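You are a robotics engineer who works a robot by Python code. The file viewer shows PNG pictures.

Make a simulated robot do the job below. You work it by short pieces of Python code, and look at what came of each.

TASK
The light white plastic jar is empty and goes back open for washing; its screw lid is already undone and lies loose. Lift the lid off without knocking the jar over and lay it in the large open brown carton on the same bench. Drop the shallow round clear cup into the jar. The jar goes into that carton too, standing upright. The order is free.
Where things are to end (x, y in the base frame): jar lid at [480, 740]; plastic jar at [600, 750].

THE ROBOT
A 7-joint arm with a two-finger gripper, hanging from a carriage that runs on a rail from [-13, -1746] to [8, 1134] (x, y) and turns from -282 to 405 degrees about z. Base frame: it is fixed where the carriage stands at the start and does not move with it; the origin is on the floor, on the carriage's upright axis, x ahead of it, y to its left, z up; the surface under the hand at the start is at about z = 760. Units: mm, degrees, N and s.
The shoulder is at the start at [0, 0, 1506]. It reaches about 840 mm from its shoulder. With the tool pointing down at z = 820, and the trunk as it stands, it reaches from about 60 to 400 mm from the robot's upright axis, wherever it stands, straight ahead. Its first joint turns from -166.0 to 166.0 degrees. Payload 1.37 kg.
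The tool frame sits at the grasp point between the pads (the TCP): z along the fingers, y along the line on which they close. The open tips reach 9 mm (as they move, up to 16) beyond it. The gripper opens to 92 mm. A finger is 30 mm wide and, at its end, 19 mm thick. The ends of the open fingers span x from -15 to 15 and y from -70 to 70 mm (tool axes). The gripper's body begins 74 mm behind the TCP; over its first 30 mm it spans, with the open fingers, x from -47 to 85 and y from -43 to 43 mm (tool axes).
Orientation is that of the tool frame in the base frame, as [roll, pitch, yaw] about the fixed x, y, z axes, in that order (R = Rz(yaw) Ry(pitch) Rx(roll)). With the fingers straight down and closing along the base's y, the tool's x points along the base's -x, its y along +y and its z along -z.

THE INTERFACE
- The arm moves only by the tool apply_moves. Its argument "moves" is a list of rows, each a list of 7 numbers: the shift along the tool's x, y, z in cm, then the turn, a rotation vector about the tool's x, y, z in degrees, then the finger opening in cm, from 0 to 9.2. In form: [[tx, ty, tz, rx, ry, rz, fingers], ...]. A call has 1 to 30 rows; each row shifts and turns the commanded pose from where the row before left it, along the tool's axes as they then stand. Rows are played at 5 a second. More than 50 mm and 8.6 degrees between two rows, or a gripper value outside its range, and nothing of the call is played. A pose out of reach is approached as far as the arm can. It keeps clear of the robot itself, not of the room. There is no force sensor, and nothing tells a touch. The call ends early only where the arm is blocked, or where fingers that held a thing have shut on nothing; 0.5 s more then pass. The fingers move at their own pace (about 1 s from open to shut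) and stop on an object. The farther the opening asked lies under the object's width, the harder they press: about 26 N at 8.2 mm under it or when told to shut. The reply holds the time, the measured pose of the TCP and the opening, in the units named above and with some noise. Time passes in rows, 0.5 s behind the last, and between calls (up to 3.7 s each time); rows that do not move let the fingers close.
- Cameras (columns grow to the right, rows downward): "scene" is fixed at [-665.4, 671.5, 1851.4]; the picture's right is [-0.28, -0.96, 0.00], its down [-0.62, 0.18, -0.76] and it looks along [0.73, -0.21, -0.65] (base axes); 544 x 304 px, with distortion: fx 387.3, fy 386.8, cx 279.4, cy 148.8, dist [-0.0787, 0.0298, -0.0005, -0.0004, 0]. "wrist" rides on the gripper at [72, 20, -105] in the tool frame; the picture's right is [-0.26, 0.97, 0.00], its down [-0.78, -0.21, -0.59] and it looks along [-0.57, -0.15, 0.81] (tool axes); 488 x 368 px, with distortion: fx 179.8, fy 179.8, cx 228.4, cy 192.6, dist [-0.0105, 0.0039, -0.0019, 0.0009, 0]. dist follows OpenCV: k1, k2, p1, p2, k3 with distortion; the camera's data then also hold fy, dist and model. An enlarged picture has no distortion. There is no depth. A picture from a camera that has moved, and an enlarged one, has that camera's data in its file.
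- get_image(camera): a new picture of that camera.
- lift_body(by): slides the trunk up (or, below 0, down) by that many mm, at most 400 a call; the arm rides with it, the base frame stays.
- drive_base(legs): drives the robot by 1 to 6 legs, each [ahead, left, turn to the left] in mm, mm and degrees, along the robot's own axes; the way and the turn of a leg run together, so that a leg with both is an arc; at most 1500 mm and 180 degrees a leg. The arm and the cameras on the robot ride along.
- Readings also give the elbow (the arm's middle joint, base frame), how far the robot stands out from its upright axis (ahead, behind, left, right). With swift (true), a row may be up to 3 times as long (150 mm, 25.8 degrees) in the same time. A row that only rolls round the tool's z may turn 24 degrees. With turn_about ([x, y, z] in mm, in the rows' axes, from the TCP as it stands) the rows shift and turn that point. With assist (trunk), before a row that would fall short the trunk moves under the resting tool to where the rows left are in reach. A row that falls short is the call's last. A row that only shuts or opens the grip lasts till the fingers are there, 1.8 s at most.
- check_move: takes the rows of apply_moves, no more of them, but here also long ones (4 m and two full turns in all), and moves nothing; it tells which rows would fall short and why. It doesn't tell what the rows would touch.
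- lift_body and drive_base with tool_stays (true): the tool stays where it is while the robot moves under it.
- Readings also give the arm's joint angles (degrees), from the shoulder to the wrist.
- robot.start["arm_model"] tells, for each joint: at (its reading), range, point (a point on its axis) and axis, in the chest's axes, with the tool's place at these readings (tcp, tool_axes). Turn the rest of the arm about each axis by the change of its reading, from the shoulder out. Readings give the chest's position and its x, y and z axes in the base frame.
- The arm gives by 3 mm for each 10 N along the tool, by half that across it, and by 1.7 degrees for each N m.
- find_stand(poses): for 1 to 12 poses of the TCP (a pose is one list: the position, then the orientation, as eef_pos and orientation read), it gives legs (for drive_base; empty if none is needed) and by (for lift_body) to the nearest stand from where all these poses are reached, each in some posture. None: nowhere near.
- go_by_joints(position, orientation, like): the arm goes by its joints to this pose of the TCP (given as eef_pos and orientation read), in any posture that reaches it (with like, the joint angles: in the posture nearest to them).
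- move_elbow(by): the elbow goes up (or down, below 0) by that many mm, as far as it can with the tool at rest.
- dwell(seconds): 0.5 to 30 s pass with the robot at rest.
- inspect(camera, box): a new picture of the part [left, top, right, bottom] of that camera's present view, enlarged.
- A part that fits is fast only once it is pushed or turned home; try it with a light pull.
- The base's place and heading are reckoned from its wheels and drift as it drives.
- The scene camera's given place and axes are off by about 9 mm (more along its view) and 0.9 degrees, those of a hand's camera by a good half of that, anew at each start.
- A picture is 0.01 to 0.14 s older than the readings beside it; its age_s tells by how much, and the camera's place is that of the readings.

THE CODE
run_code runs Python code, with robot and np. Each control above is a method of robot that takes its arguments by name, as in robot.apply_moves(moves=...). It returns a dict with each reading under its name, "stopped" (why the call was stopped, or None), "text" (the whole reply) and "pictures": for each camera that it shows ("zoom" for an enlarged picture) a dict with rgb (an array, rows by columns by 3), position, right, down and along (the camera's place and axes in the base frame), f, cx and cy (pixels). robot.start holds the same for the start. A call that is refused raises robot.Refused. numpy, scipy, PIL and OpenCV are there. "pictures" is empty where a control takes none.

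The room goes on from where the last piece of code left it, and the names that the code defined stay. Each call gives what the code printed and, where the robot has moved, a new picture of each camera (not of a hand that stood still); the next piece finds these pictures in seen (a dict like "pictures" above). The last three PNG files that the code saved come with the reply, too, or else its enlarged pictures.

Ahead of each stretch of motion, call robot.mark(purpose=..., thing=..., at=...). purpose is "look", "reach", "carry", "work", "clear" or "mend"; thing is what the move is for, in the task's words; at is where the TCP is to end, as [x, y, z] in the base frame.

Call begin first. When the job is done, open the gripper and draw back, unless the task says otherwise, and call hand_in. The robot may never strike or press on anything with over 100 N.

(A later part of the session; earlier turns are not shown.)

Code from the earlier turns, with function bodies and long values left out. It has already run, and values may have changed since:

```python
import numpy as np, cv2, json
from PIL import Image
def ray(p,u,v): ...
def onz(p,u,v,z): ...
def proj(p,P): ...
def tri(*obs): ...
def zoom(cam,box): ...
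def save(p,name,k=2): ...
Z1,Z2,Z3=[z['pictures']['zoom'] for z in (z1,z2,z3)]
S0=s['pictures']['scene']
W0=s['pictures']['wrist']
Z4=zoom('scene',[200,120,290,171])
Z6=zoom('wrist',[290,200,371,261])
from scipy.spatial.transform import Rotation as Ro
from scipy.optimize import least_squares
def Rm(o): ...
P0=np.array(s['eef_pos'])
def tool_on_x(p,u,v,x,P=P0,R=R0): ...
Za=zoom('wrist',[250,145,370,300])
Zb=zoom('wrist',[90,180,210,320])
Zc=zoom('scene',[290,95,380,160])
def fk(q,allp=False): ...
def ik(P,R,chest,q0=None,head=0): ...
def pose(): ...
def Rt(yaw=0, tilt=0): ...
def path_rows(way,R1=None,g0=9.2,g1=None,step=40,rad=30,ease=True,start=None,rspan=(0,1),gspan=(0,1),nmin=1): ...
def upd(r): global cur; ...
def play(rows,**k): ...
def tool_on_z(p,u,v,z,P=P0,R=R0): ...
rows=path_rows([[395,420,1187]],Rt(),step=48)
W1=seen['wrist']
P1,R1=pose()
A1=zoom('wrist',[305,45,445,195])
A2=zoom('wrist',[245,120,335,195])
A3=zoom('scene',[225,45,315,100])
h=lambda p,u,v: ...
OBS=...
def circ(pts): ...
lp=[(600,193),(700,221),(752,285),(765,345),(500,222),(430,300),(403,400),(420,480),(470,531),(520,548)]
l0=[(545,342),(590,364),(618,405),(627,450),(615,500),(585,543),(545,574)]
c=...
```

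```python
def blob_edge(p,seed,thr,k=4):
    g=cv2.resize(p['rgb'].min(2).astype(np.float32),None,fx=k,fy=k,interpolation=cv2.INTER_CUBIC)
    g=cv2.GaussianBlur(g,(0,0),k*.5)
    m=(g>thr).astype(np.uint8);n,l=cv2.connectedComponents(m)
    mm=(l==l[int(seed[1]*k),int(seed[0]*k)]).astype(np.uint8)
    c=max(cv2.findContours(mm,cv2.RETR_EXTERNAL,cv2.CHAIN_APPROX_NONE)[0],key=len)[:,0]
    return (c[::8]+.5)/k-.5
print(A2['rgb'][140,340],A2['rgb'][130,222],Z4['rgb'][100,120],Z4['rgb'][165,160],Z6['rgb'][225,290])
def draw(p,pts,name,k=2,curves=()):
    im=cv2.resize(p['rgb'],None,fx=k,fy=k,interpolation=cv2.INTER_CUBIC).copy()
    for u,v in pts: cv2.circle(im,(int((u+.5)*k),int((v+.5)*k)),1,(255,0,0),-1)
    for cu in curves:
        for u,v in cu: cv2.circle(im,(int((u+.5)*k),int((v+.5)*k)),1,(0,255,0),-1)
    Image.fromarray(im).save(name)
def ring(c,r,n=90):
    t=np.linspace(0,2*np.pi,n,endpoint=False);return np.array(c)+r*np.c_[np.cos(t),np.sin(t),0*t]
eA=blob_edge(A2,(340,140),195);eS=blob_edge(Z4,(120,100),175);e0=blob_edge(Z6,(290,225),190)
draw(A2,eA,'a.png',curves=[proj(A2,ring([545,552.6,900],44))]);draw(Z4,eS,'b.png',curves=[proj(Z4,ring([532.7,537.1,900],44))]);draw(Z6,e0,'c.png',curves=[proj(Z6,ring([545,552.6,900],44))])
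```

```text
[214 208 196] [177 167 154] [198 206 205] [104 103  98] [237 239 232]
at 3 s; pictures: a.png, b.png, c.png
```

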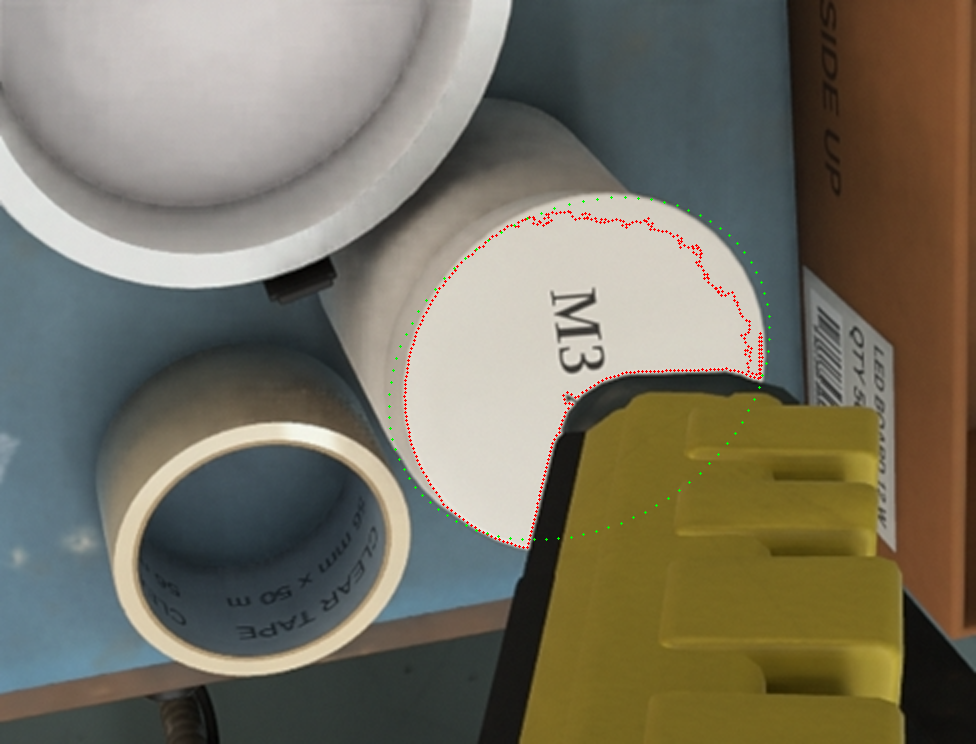

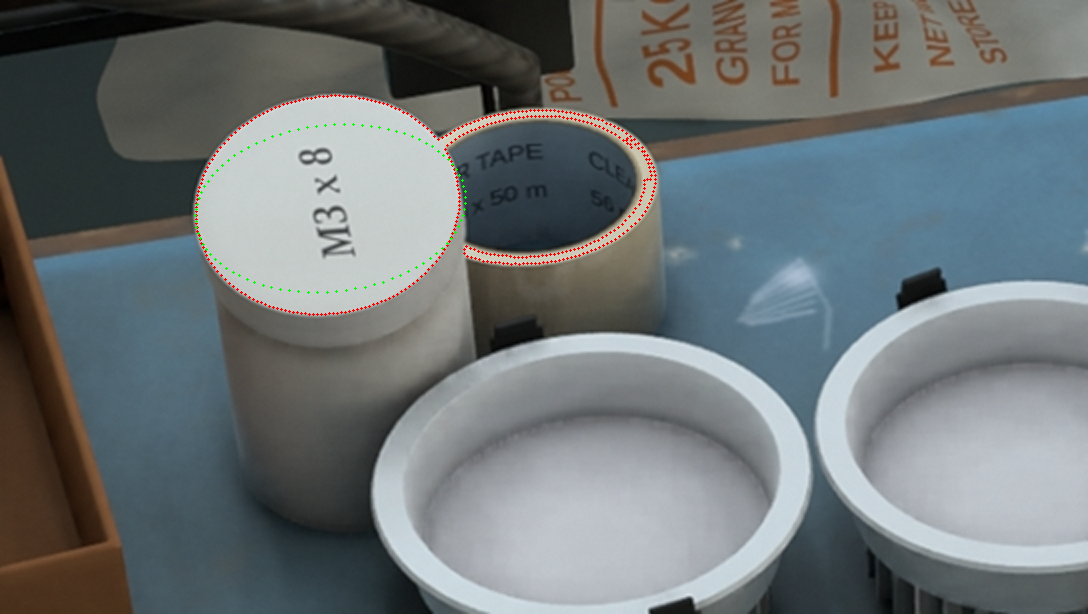

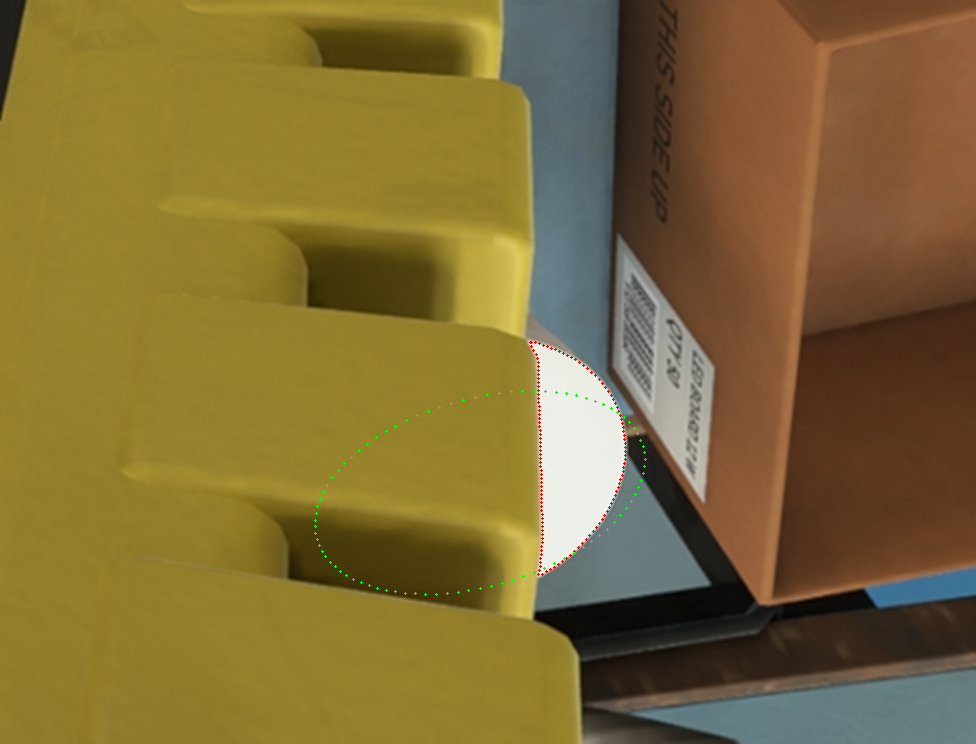

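```python
def corr(p,c):
    q=dict(p);M=np.c_[p['right'],p['down'],p['along']]
    q['position']=np.array(p['position'])+M@c[:3];M2=M@Ro.from_rotvec(c[3:6],degrees=True).as_matrix()
    q['right'],q['down'],q['along']=M2.T;return q
isS=lambda p:p['position'][2]>1800
def rays(p,uv):
    uv=np.array(uv,float)
    if 'dist' in p:
        K=np.array([[p['f'],0,p['cx']],[0,p['fy'],p['cy']],[0,0,1.]]);xy=cv2.undistortPoints(uv[:,None],K,np.array(p['dist'],float))[:,0]
    else: xy=(uv-[p['cx'],p['cy']])/p['f']
    d=np.array(p['along'])+xy[:,:1]*p['right']+xy[:,1:]*p['down']
    return np.array(p['position']),d/np.linalg.norm(d,axis=1)[:,None]
def circ_res(p,uv,c):
    o,d=rays(p,uv);n=np.array([c[3],c[4],1.]);n/=np.linalg.norm(n)
    X=o+d*((c[:3]-o)@n/(d@n))[:,None];return np.linalg.norm(X-c[:3],axis=1)-c[5]
eA=blob_edge(A2,(340,140),180)
eA=eA[~((eA[:,0]>258)&(eA[:,1]>180))]
eS2=eS[(eS[:,0]<218)];e02=e0[e0[:,0]>274]
CIR={'lid':dict(obs=[(A2,eA),(Z4,eS2),(Z6,e02)],x=[550,555,890,-.2,0,44],level=False)}
cupS=[(214.5,140),(314,143),(264,101.5),(264,179.5),(230,112),(298,169),(298,113),(229,166)]
OBS['spot']=[(S0,593/3-.33,633/3-.33),(W0,1114/3-.33,442/3-.33),(W1,356.5,8)]
OBS['tab'][0]=(S0,366/3-.33,458/3-.33)
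KNOWN=[(h(Zc,521,516),P0+[0,0,-7]),(h(A3,529,487),P1+[0,0,-7])]
ONTAB=['bNL','bNR','tab','spot']
cW=np.zeros(6);cS=np.zeros(6)
def bundle(show=True):
    global cW,cS,PT,ZT
    ks=list(OBS);cs=list(CIR)
    X0=[tri(*[o for o in OBS[k] if o is not None and (not isS(o[0]) or len(OBS[k])<3)])[0] for k in ks]
    x0=np.r_[cW,cS,762,np.ravel(X0),np.ravel([CIR[k]['x'] for k in cs])]
    def f(x):
        r=[x[:3]/3.,x[3:6]/.35,x[6:9]/np.array([7,7,12]),x[9:12]/.6,[(x[12]-760)/5]]
        cache={}
        def C(p):
            if id(p) not in cache:cache[id(p)]=corr(p,x[6:12] if isS(p) else x[:6])
            return cache[id(p)]
        for i,k in enumerate(ks):
            X=x[13+3*i:16+3*i]
            for ob in OBS[k]:
                if ob is None:continue
                o,d=ray(C(ob[0]),ob[1],ob[2]);D=np.linalg.norm(X-o)
                sg=np.hypot(np.hypot(.6,D*.0012),D/ob[0]['f']*.7)
                r.append(np.cross(d,X-o)/sg)
            if k in ONTAB:r.append([(X[2]-x[12])/.7])
        for ob,X in KNOWN:
            o,d=ray(C(ob[0]),ob[1],ob[2]);r.append(np.cross(d,X-o)/2.5)
        b=13+3*len(ks)
        for i,k in enumerate(cs):
            c=x[b+6*i:b+6*i+6]
            for p,uv in CIR[k]['obs']: r.append(circ_res(C(p),uv,c)/1.0*np.sqrt(min(1,5/len(uv))))
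            if CIR[k]['level']:r.append(c[3:5]/.002)
        for g in EXTRA:r.append(g(C,x))
        return np.concatenate([np.ravel(a) for a in r])
    R=least_squares(f,x0,loss='soft_l1',f_scale=2.);x=R.x
    sd=np.sqrt(np.diag(np.linalg.pinv(R.jac.T@R.jac)))
    cW,cS,ZT=x[:6],x[6:12],x[12];PT={k:x[13+3*i:16+3*i] for i,k in enumerate(ks)}
    b=13+3*len(ks)
    print('cost',round(R.cost,1),'cW',cW,sd[:6],'cS',cS,'table',round(ZT,1),round(sd[12],1))
    if show:
        for k in ks:print(k,PT[k])
    for i,k in enumerate(cs):
        CIR[k]['x']=x[b+6*i:b+6*i+6];print(k,CIR[k]['x'],'sd',sd[b+6*i:b+6*i+6],[round(float(np.sqrt(np.mean(circ_res(CC(p),uv,CIR[k]['x'])**2))),2) for p,uv in CIR[k]['obs']])
EXTRA=[]
CC=lambda p:corr(p,cS if isS(p) else cW)
bundle()
```

```text
cost 4.5 cW [ 1.43  0.56  1.27 -0.04  0.03 -0.1 ] [2.35 2.51 2.82 0.22 0.2  0.19] cS [-3.77 -0.23 -0.86 -0.11 -0.73 -0.2 ] table 764.3 3.3
cNL [420.33 815.1  863.24]
cNR [431.24 647.79 863.45]
cFR [672.9  663.91 866.77]
cFL [663.36 829.26 866.16]
bNL [420.3  815.21 764.35]
bNR [432.26 648.45 764.44]
iFL [662.7  828.15 770.67]
tab [ 728.13 1004.96  764.33]
spot [307.51 720.85 764.25]
lid [555.8  559.32 884.45  -0.31   0.07  43.78] sd [3.09 2.65 3.16 0.03 0.03 0.52] [0.23, 0.15, 0.14]
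at 3 s; pictures: none, as the robot has not moved
```

```python
robot.mark(purpose='reach',thing='jar lid',at=[556,559,882])
r=upd(robot.drive_base(legs=[[3.8,520,0]],tool_stays=True))
if not r['stopped']:
    r=upd(robot.drive_base(legs=[[1.0,140,0]]))
```

```text
clock: 13.4
eef_pos: [395.9, 423.9, 1186.2]
orientation: [180.0, 0.0, -180.0]
finger_gap: 91.4
joint angles: [5.6, -14.4, 80.9, 46.6, 0.0, -113.1, -5.6]
elbow: [122.1, 511.7, 1327.7]
trunk travel left (down, up): [-547.0, 113.0]
robot x, y, heading: [3.7, 524.5, 0.2]
stands out: [439.0, 107.0, 94.0, 170.0]
chest position: [4.2, 523.9, 1507.9]
chest axes: [[1.0, 0.0008, 0.0], [-0.0008, 1.0, -0.0001], [0.0, 0.0001, 1.0]]
clock: 14.9
eef_pos: [397.6, 566.0, 1186.2]
orientation: [180.0, 0.0, -179.8]
finger_gap: 91.4
joint angles: [5.6, -14.3, 80.9, 46.6, 0.0, -113.1, -5.6]
elbow: [123.0, 655.2, 1327.5]
trunk travel left (down, up): [-547.0, 113.0]
robot x, y, heading: [5.4, 667.9, 0.3]
stands out: [439.0, 107.0, 94.0, 170.0]
chest position: [5.3, 663.6, 1507.4]
chest axes: [[1.0, 0.0032, 0.0], [-0.0032, 1.0, 0.0], [0.0, 0.0, 1.0]]
at 15 s; pictures: scene, wrist
```

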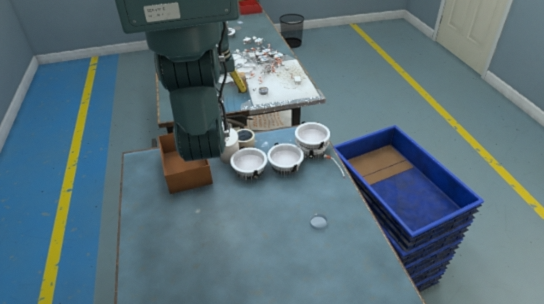

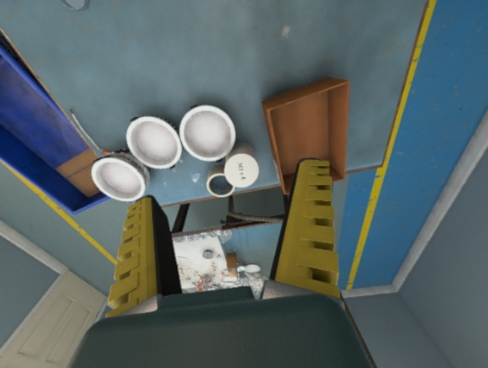

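```python
W2=robot.get_image(camera='wrist')['pictures']['wrist'];print(W2['position'],seen['wrist']['position'])
B1=zoom('wrist',[250,65,400,200]);B2=zoom('wrist',[195,130,280,200]);B3=zoom('wrist',[40,0,120,60])
print(B1['position'],B2['position'])
L=CIR['lid']['x']
def ring3(c,n=90,off=0,r=None):
    nn=np.array([c[3],c[4],1.]);nn/=np.linalg.norm(nn);a=np.cross([0,1,0],nn);a/=np.linalg.norm(a);b=np.cross(nn,a)
    t=np.linspace(0,2*np.pi,n,endpoint=False)[:,None];return np.array(c[:3])+off*nn+(r or c[5])*(np.cos(t)*a+np.sin(t)*b)
draw(B1,[],'a.png',curves=[proj(CC(B1),list(PT.values()))]);draw(B2,[],'b.png',curves=[proj(CC(B2),ring3(L))])
```

```text
[ 326.8  585.7 1291.8] [ 326.8  585.7 1291.8]
[ 326.8  585.7 1291.8] [ 326.8  585.7 1291.8]
at 15 s; pictures: a.png, b.png
```

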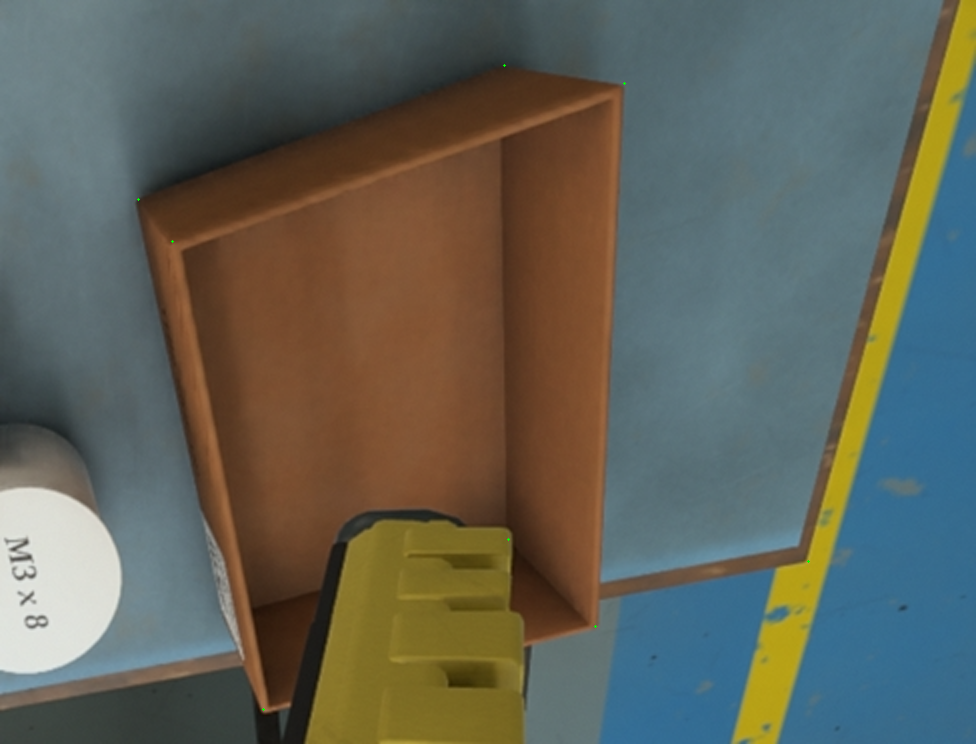

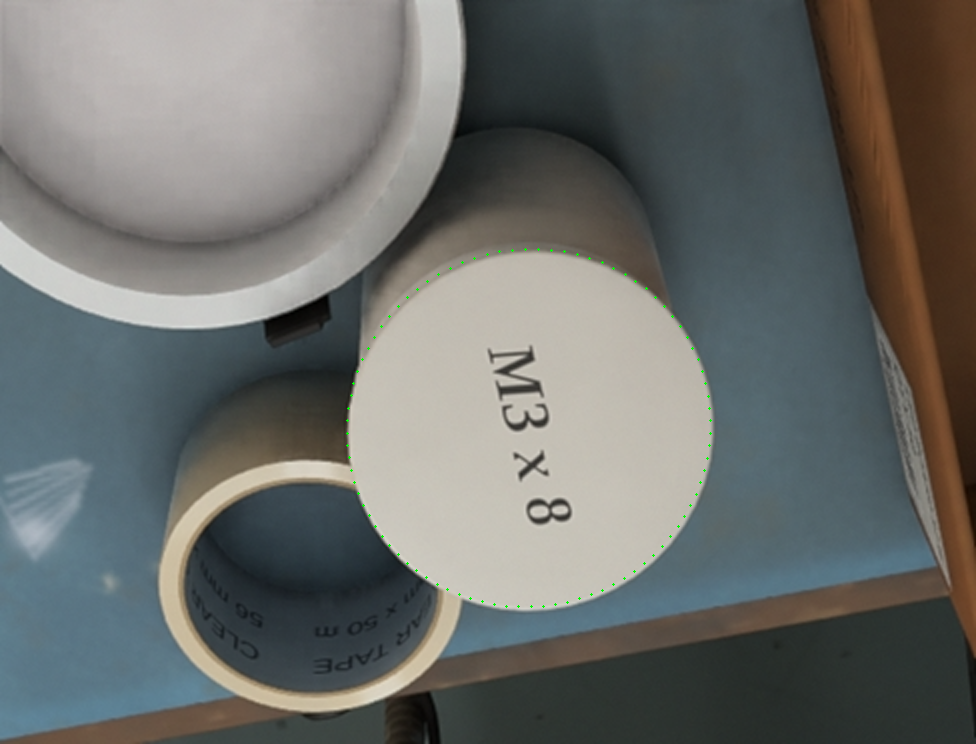

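```python
def snap(p,curve,w=6,sign=-1,minstep=4,chan=None):
    # move each point of a projected closed curve to the strongest edge along its outward normal
    from scipy.ndimage import map_coordinates,gaussian_filter
    g=gaussian_filter(p['rgb'].astype(float).mean(2) if chan is None else p['rgb'][...,chan].astype(float),.8)
    c=curve.mean(0);out=[];H,W=g.shape
    for i,q in enumerate(curve):
        t=curve[(i+1)%len(curve)]-curve[i-1];n=np.array([t[1],-t[0]]);n/=np.linalg.norm(n)
        if n@(q-c)<0:n=-n
        ss=np.arange(-w,w+.01,.1);xy=q+ss[:,None]*n
        if xy[:,0].min()<1 or xy[:,1].min()<1 or xy[:,0].max()>W-2 or xy[:,1].max()>H-2:continue
        v=map_coordinates(g,[xy[:,1],xy[:,0]],order=3);d=np.gradient(v,ss);d=np.abs(d) if sign==0 else sign*d
        j=d.argmax()
        if 2<j<len(ss)-3 and d[j]>minstep:out.append(xy[j])
    return np.array(out)
CIR['lid']['obs'].append((B2,snap(B2,proj(CC(B2),ring3(L)),w=3)))
for k,uv in dict(cNL=(624,85),cNR=(172,243),cFR=(262,713),cFL=(597,629),bNL=(503,67),bNR=(137,201),tab=(808,561)).items():OBS[k].append(h(B1,*uv))
robot.mark(purpose='reach',thing='jar lid',at=[556,559,882])
r=upd(robot.lift_body(by=-260))
W3=robot.get_image(camera='wrist')['pictures']['wrist']
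def boxof(p,pts,m=8):
    uv=proj(CC(p),pts);H,W=p['rgb'].shape[:2]
    return [int(max(0,uv[:,0].min()-m)),int(max(0,uv[:,1].min()-m)),int(min(W,uv[:,0].max()+m)),int(min(H,uv[:,1].max()+m))]
C1=zoom('wrist',boxof(W3,np.r_[ring3(L),ring([560,558,764],44)]))
draw(C1,[],'a.png',curves=[proj(CC(C1),ring3(L))])
```

```text
clock: 18.9
eef_pos: [398.1, 565.6, 926.0]
orientation: [180.0, 0.0, -179.8]
finger_gap: 91.4
joint angles: [5.6, -14.1, 79.7, 47.6, 0.0, -113.2, -5.6]
elbow: [121.0, 654.0, 1066.3]
trunk travel left (down, up): [-287.0, 373.0]
robot x, y, heading: [2.5, 664.7, 0.1]
stands out: [439.0, 107.0, 94.0, 170.0]
chest position: [4.4, 664.6, 1251.0]
chest axes: [[1.0, 0.0032, 0.0], [-0.0032, 1.0, 0.0], [0.0, 0.0, 1.0]]
at 19 s; pictures: scene, wrist, a.png
```

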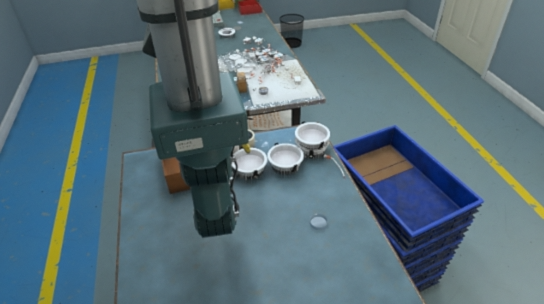

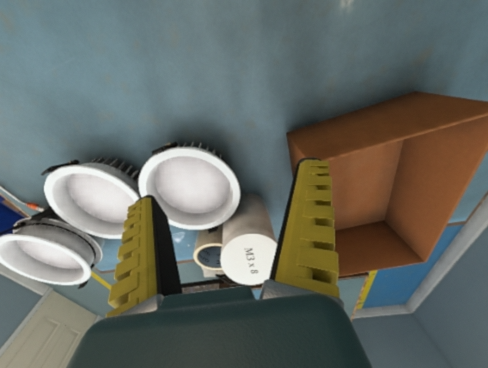

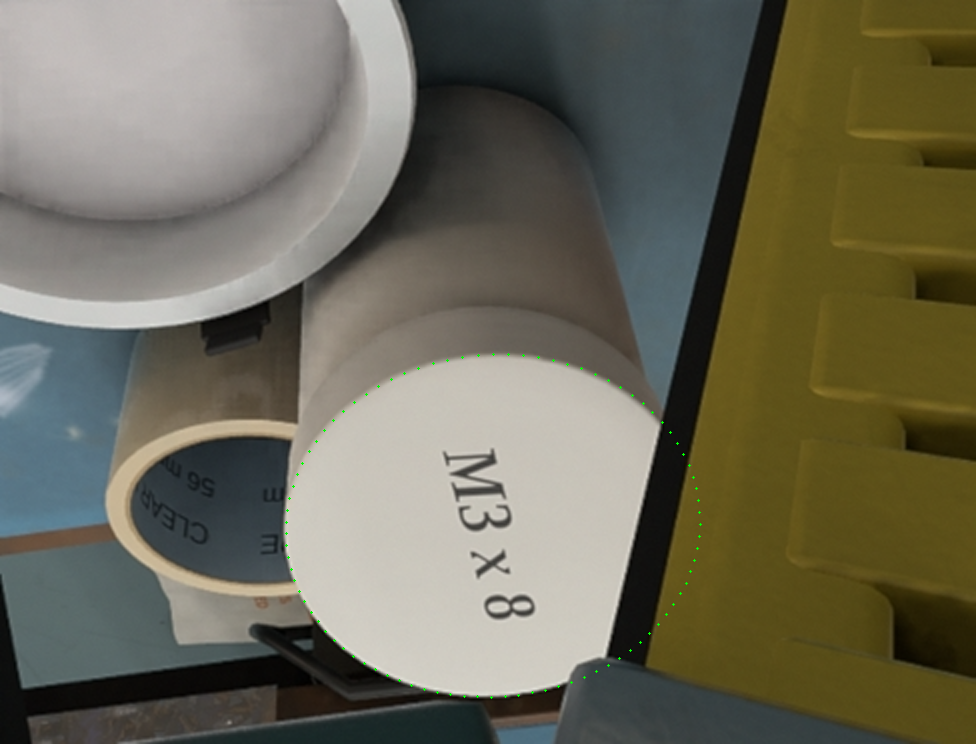

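```python
e=snap(C1,proj(CC(C1),ring3(L)),w=3);e=e[(e[:,0]<280)|((e[:,0]<322)&(e[:,1]<210))]
CIR['lid']['obs'].append((C1,e))
C2=zoom('wrist',[280,85,488,285])
bundle();L=CIR['lid']['x']
draw(C1,[],'a.png',curves=[proj(CC(C1),ring3(L,off=-16)),proj(CC(C1),ring([563,558,764],43))])
draw(Z4,[],'b.png',curves=[proj(CC(Z4),ring3(L,off=-16)),proj(CC(Z4),ring([563,558,764],43)),proj(CC(Z4),ring([563,558,850],43))])
draw(C2,[],'c.png',curves=[proj(CC(C2),list(PT.values()))])
```

```text
cost 7.3 cW [ 1.61  0.57  1.28 -0.05 -0.01 -0.05] [2.26 2.25 2.76 0.14 0.12 0.1 ] cS [-3.66  0.11 -0.76 -0.09 -0.73 -0.17] table 764.3 2.8
cNL [421.08 815.18 863.16]
cNR [431.94 647.77 863.33]
cFR [674.47 663.5  866.75]
cFL [665.45 830.   865.6 ]
bNL [421.12 815.05 764.3 ]
bNR [432.93 648.25 764.4 ]
iFL [662.98 827.55 771.11]
tab [ 728.76 1004.61  764.3 ]
spot [308.02 720.94 764.21]
lid [556.77 559.22 884.02  -0.31   0.07  43.96] sd [2.89 2.37 2.38 0.02 0.02 0.33] [0.44, 0.17, 0.29, 0.38, 0.3]
at 19 s; pictures: a.png, b.png, c.png
```

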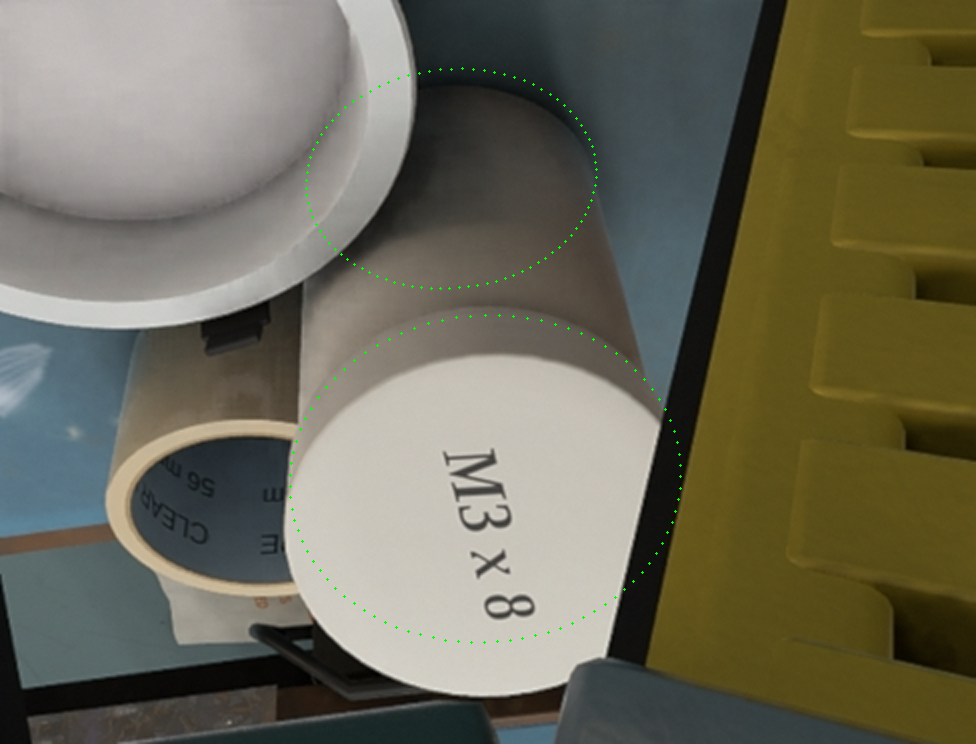

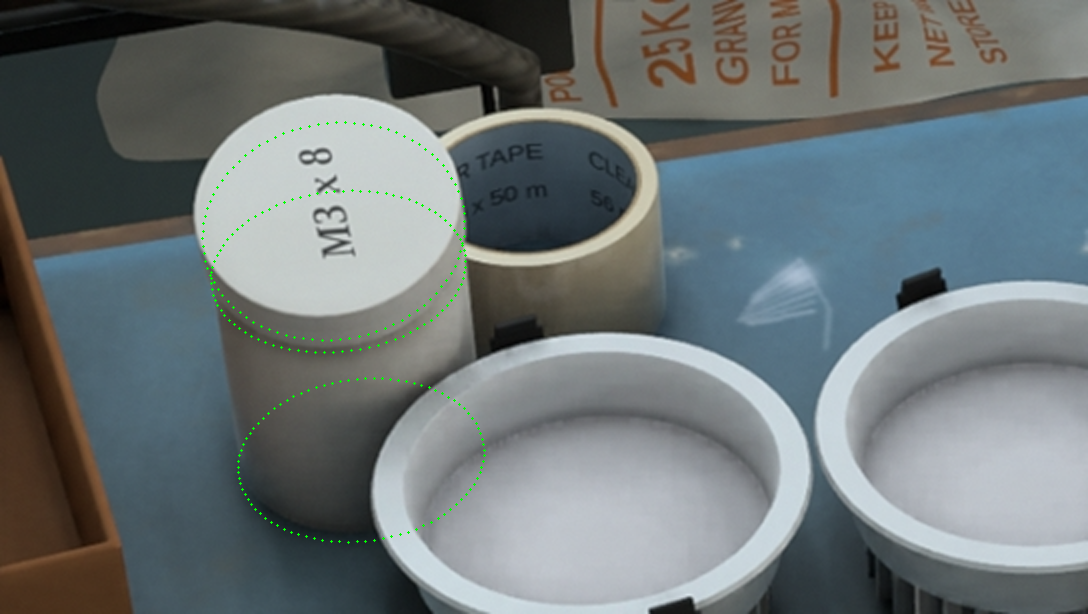

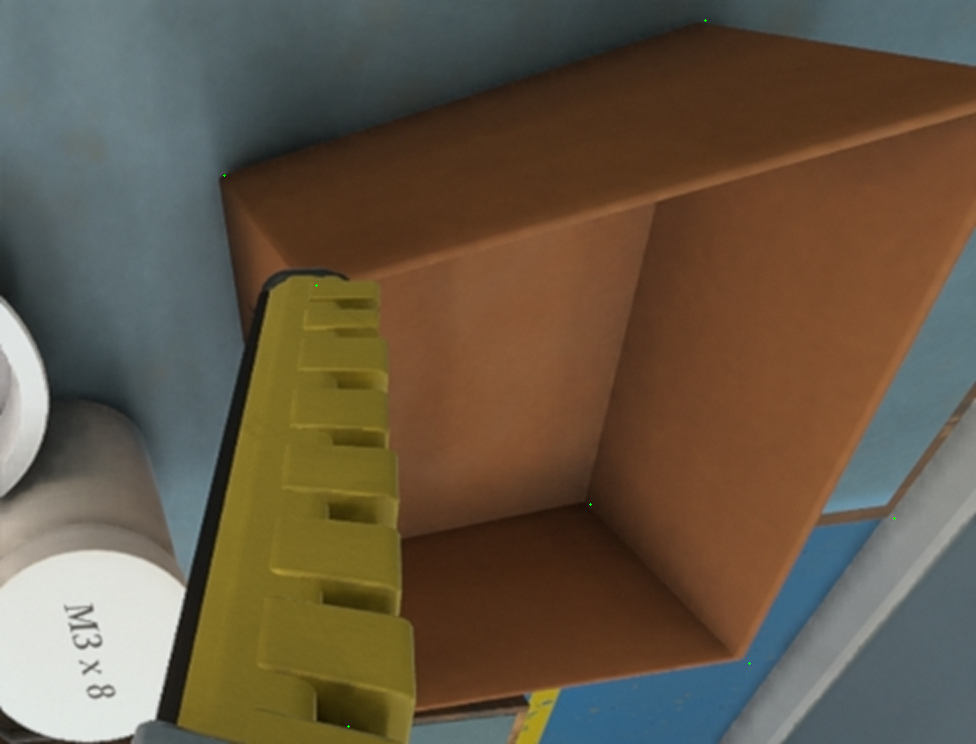

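```python
for k,uv in dict(cFL=(741,659),iFL=(587,503),bNL=(705,22),bNR=(221,178),tab=(886,518)).items():OBS[k].append(h(C2,*uv))
bundle();L=CIR['lid']['x']
Rg=Rt(-11,13)
pre=L[:3]-24*Rg[:,2]
rows=path_rows([pre-22*Rg[:,2],pre],Rg,step=35,rad=15,rspan=(0,.9))
c=robot.check_move(moves=rows)['text'];print(c,pre,len(rows))
if 'every row' in c:
    r=play(rows)
    W4=robot.get_image(camera='wrist')['pictures']['wrist']
    D1=zoom('wrist',boxof(W4,ring3(L),25))
    draw(D1,[],'a.png',curves=[proj(CC(D1),ring3(L))])
```

```text
cost 9.5 cW [ 1.9   0.28  1.19 -0.16 -0.11 -0.11] [2.27 2.23 2.74 0.1  0.08 0.08] cS [-4.08  0.95 -0.1  -0.03 -0.7  -0.25] table 763.5 2.7
cNL [421.56 814.45 862.38]
cNR [432.37 647.   862.97]
cFR [675.05 662.75 866.51]
cFL [667.54 830.25 863.12]
bNL [421.84 814.31 763.58]
bNR [433.87 647.12 763.68]
iFL [663.93 826.8  769.86]
tab [ 729.36 1002.98  763.44]
spot [308.63 719.96 763.45]
lid [557.35 558.6  883.76  -0.31   0.07  43.94] sd [2.82 2.33 2.35 0.02 0.02 0.33] [0.49, 0.2, 0.36, 0.38, 0.15]
every row is in reach [552.05 559.63 907.15] 7
clock: 20.6
eef_pos: [551.2, 560.1, 908.4]
orientation: [-179.8, 12.7, 169.1]
finger_gap: 91.4
joint angles: [4.0, 19.6, 54.7, 28.3, -1.7, -90.1, 6.9]
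elbow: [216.4, 649.5, 1092.2]
joints allow a turn about the tool's z of: [160.0, -180.0]
trunk travel left (down, up): [-287.0, 373.0]
robot x, y, heading: [2.5, 664.7, 0.1]
stands out: [576.0, 94.0, 94.0, 178.0]
chest position: [4.5, 664.5, 1251.0]
chest axes: [[1.0, 0.0032, 0.0001], [-0.0032, 1.0, 0.0], [-0.0001, 0.0, 1.0]]
at 21 s; pictures: scene, wrist, a.png
```

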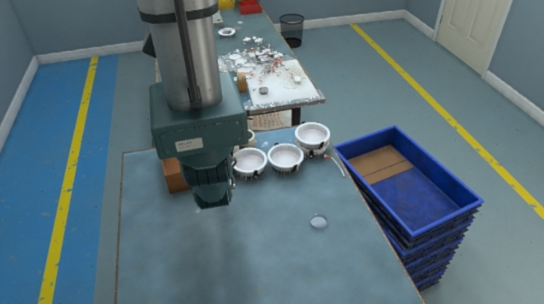

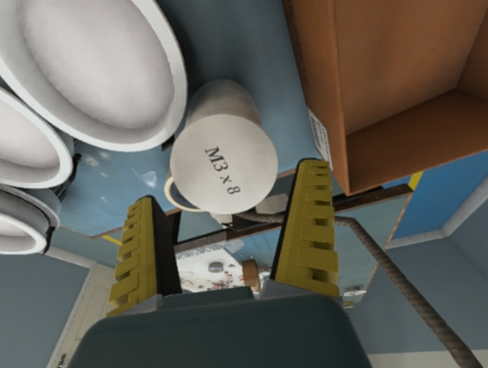

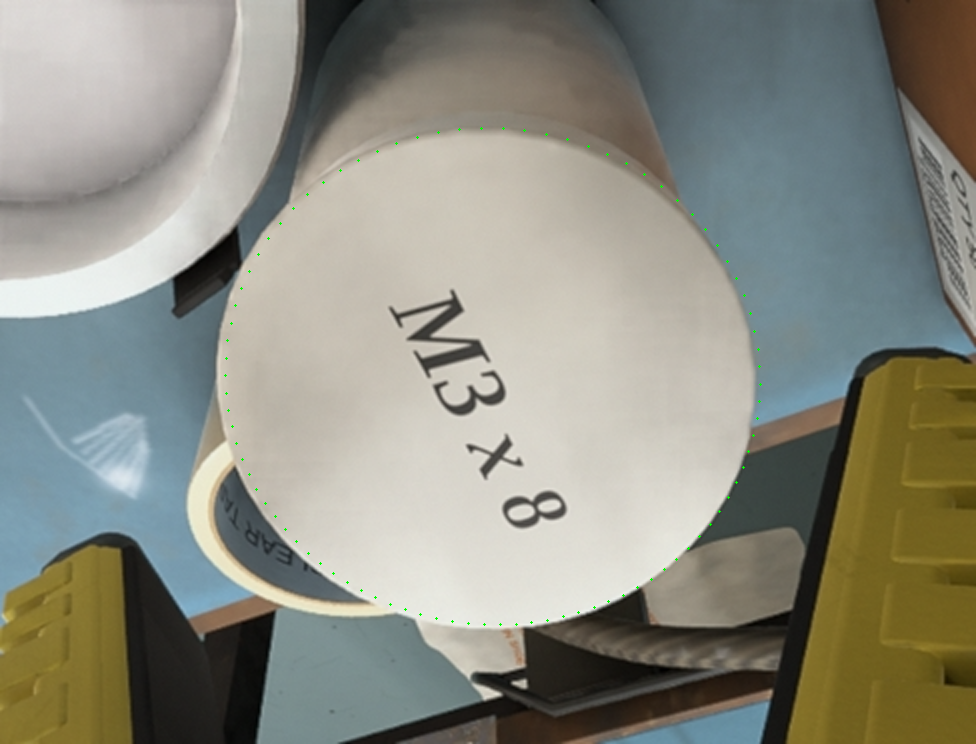

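```python
e=snap(D1,proj(CC(D1),ring3(L)),w=5,minstep=2.5)
CIR['lid']['obs'].append((D1,e))
FP=[((437,92),(497,96)),((319,648),(526,600)),((578,78),(373,142)),((622,510),(280,558)),((600,295),(320,352))]
def fsym(C,x):
    r=[]
    for a,b in FP[:3]:
        A=tool_on_x(*h(C(Za),*a),14.5);B=tool_on_x(*h(C(Zb),*b),14.5)
        r+=[(A[1]+B[1])/1.0,(A[2]-B[2])/1.0]
    return np.array(r)
print(fsym(CC,0))
EXTRA=[fsym]
bundle();L=CIR['lid']['x'];print(fsym(CC,0))
for a,b in FP:print(tool_on_x(*h(CC(Za),*a),14.5),tool_on_x(*h(CC(Zb),*b),14.5))
P,R=pose();print('lid in tool',R.T@(L[:3]-P))
rr=least_squares(lambda c:circ_res(CC(D1),e,np.r_[c,L[3:]]),L[:3]);print('this view only',rr.x,R.T@(rr.x-P))
# pad outline from the scene camera
for uv in [(349,520),(380,440),(446,272),(707,450),(650,350),(597,252),(328,526),(727,465)]:print(uv,tool_on_x(*h(CC(A3),*uv),14,P1,R1))
```

```text
[ 0.72 -0.13  0.36 -0.78 -0.35  0.05]
cost 11.2 cW [ 2.02 -1.17 -0.42 -0.17 -0.14 -0.12] [0.35 1.94 2.1  0.08 0.07 0.08] cS [-4.51  0.45 -2.   -0.08 -0.67 -0.28] table 763.9 2.4
cNL [419.6  814.83 862.71]
cNR [430.39 647.4  863.37]
cFR [673.12 663.14 866.82]
cFL [665.52 830.63 863.46]
bNL [419.87 814.67 763.94]
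bNR [431.91 647.53 764.03]
iFL [661.98 827.19 770.16]
tab [ 727.29 1003.19  763.78]
spot [306.7  720.29 763.8 ]
lid [555.08 558.92 884.5   -0.31   0.08  43.92] sd [2.02 1.04 2.05 0.02 0.02 0.31] [0.45, 0.22, 0.36, 0.47, 0.31, 0.43]
[ 0.46 -0.11  0.16 -0.79 -0.66  0.09]
[ 14.5   47.04 -13.24] [ 14.5  -46.58 -13.13]
[ 14.5   20.28 -76.16] [ 14.5  -20.13 -75.37]
[ 14.5   61.23 -17.04] [ 14.5  -61.89 -17.13]
[ 14.5   41.47 -69.78] [ 14.5  -42.27 -69.84]
[ 14.5   48.75 -50.33] [ 14.5  -50.3  -50.08]
lid in tool [ 1.32 -0.34 24.21]
this view only [554.72 558.61 884.93] [ 1.51 -0.71 23.73]
(349, 520) [14.   57.37 -0.23]
(380, 440) [ 14.    46.93 -25.25]
(446, 272) [ 14.    25.51 -75.94]
(707, 450) [ 14.   -50.98  -5.57]
(650, 350) [ 14.   -33.74 -41.72]
(597, 252) [ 14.   -18.38 -75.56]
(328, 526) [14.   63.66  0.71]
(727, 465) [ 14.   -57.17   0.59]
at 21 s; pictures: none, as the robot has not moved
```

```python
P,R=pose();G=P+R@np.array([1.2,-.5,29.5])
robot.mark(purpose='reach',thing='jar lid',at=G.round(0).tolist())
rows=path_rows([G],None,step=12)+[[0,0,0,0,0,0,9.2],[0,0,0,0,0,0,7.9]]
r=play(rows)
W5=robot.get_image(camera='wrist')['pictures']['wrist']
E1=zoom('wrist',[120,120,350,293])
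draw(E1,[],'a.png',curves=[proj(CC(E1),ring3(L))])
```

```text
clock: 22.5
eef_pos: [556.5, 558.2, 877.2]
orientation: [-179.8, 13.3, 169.1]
finger_gap: 87.2
joint angles: [4.1, 20.5, 51.9, 24.9, -1.8, -84.2, 7.0]
elbow: [217.9, 651.0, 1091.4]
joints allow a turn about the tool's z of: [160.0, -180.0]
trunk travel left (down, up): [-287.0, 373.0]
robot x, y, heading: [2.5, 664.7, 0.1]
stands out: [580.0, 94.0, 94.0, 172.0]
chest position: [4.4, 664.6, 1251.0]
chest axes: [[1.0, 0.0032, 0.0], [-0.0032, 1.0, 0.0001], [0.0, -0.0001, 1.0]]
at 23 s; pictures: scene, wrist, a.png
```

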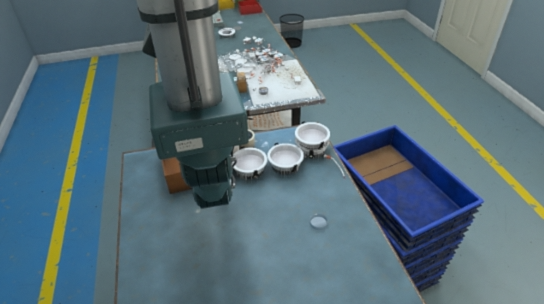

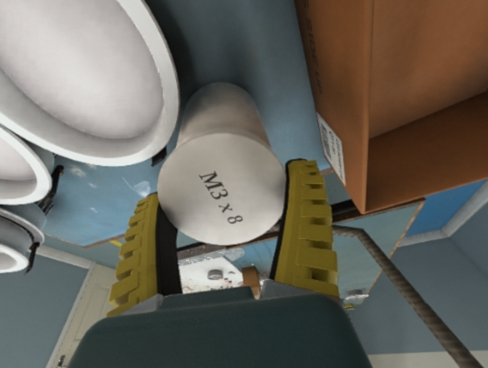

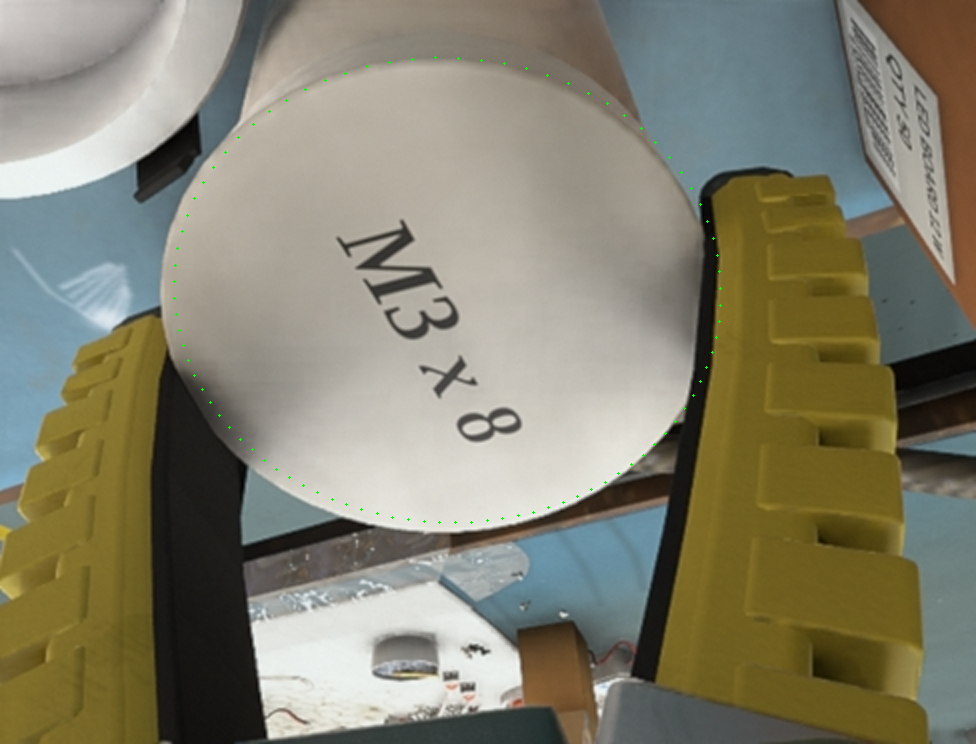

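```python
robot.mark(purpose='carry',thing='jar lid',at=[482,740,783])
P,R=pose()
d=np.array([-.2,.05,1.]);d/=np.linalg.norm(d)
rows=path_rows([P+42*d],None,g0=7.9,step=11)
r=play(rows)
W6=robot.get_image(camera='wrist')['pictures']['wrist']
F1=zoom('wrist',[120,120,350,293]);F2=zoom('wrist',[150,40,300,160])
P,R=pose()
def fit_held(p,c0,w=9,minstep=2.5,keep=None,free_tilt=True):
    c=np.array(c0,float)
    for it in range(3):
        e=snap(p,proj(CC(p),ring3(c)),w=w if it==0 else 3,minstep=minstep)
        if keep:e=e[keep(e)]
        x=least_squares(lambda x:np.r_[circ_res(CC(p),e,np.r_[x,c0[5]]),(x[3:5]-c0[3:5])*(5 if free_tilt else 1000)],c[:5],loss='cauchy',f_scale=.4).x
        c=np.r_[x,c0[5]]
    return c,e
Lh,e=fit_held(F1,np.r_[P+R@[0,-1,-7],L[3:]],keep=lambda e:e[:,0]<335)
print(Lh,R.T@(Lh[:3]-P))
draw(F1,e,'a.png',curves=[proj(CC(F1),ring3(Lh))]);draw(F2,[],'b.png',curves=[proj(CC(F2),ring([565,559,764],42)),proj(CC(F2),ring([565,559,872],40))])
```

```text
clock: 24.2
eef_pos: [548.3, 560.7, 918.6]
orientation: [-179.9, 12.9, 169.1]
finger_gap: 87.2
joint angles: [4.0, 18.2, 58.0, 27.7, -1.7, -91.1, 6.9]
elbow: [211.2, 649.7, 1099.6]
joints allow a turn about the tool's z of: [160.0, -180.0]
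trunk travel left (down, up): [-287.0, 373.0]
robot x, y, heading: [2.5, 664.7, 0.1]
stands out: [572.0, 94.0, 94.0, 171.0]
chest position: [4.4, 664.6, 1251.0]
chest axes: [[1.0, 0.0032, 0.0], [-0.0032, 1.0, 0.0], [0.0, 0.0, 1.0]]
[547.01 558.69 928.12  -0.31   0.09  43.92] [-1.27 -2.23 -9.48]
at 24 s; pictures: scene, wrist, a.png, b.png
```

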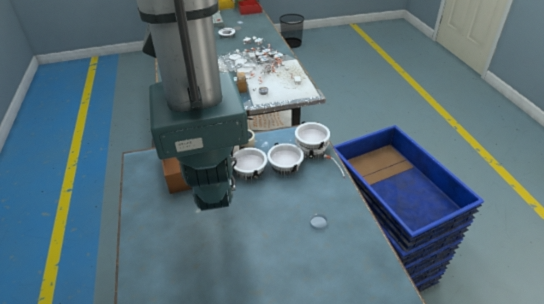

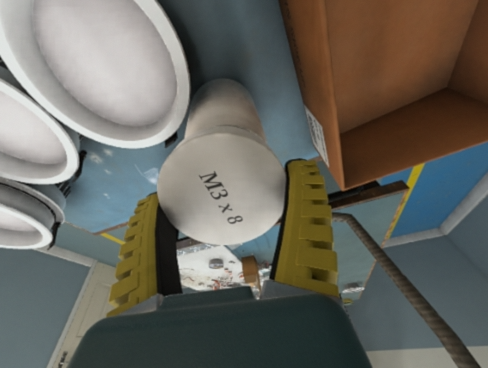

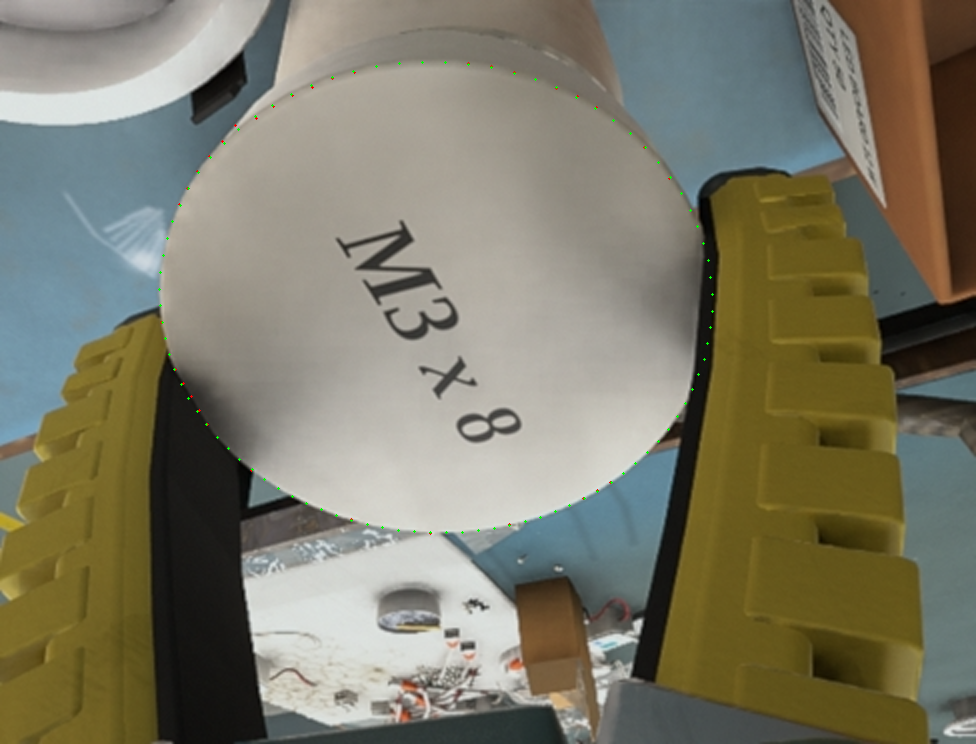

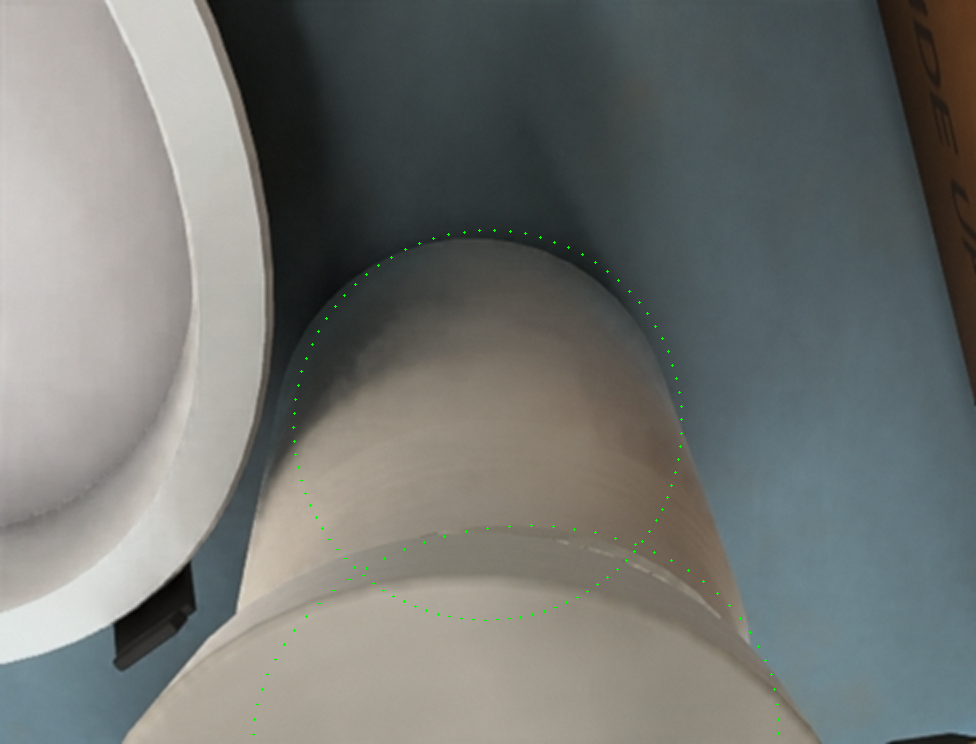

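```python
P,R=pose();n=np.array([Lh[3],Lh[4],1.]);n/=np.linalg.norm(n);nt=R.T@n;print(nt)
Rp=Rt(3.7,-4.8);print(Rp@nt)
rows=path_rows([[482,740,915],[481.5,740,800]],Rp,g0=7.9,step=32,rad=30,rspan=(0.03,.6))
c=robot.check_move(moves=rows)['text'];print(c,len(rows))
if 'every row' in c:
    r=play(rows)
    W7=robot.get_image(camera='wrist')['pictures']['wrist']
    def seg(a,b,n=40):return np.linspace(a,b,n)
    iFR=PT['cFR']+[-4,4,0];iFL=PT['cFL']+[-4,-4,0];iNL=PT['cNL']+[4,-4,0];iNR=PT['cNR']+[4,4,0]
    def floor(z):
        c=[np.r_[p[:2],z] for p in (iNL,iFL,iFR,iNR)];return np.vstack([seg(c[i],c[(i+1)%4]) for i in range(4)])
    def vis(p,X):
        X=X[(X-p['position'])@p['along']>15];uv=proj(p,X);return uv[(np.abs(uv-200)<400).all(1)]
    draw(W7,[],'a.png',k=3,curves=[vis(CC(W7),floor(767))])
```

```text
[ 0.09  0.02 -1.  ]
[-0.01  0.02  1.  ]
every row is in reach 11
clock: 26.9
eef_pos: [480.9, 739.3, 800.0]
orientation: [-180.0, -4.9, -176.7]
finger_gap: 87.2
joint angles: [-15.5, 18.9, 46.7, 22.0, 1.0, -92.4, 12.3]
elbow: [206.2, 719.0, 1073.4]
joints allow a turn about the tool's z of: [160.0, -180.0]
trunk travel left (down, up): [-287.0, 373.0]
robot x, y, heading: [2.5, 664.7, 0.1]
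stands out: [539.0, 94.0, 174.0, 94.0]
chest position: [4.2, 664.5, 1251.0]
chest axes: [[1.0, 0.0032, -0.0002], [-0.0032, 1.0, -0.0001], [0.0002, 0.0001, 1.0]]
at 27 s; pictures: scene, wrist, a.png
```

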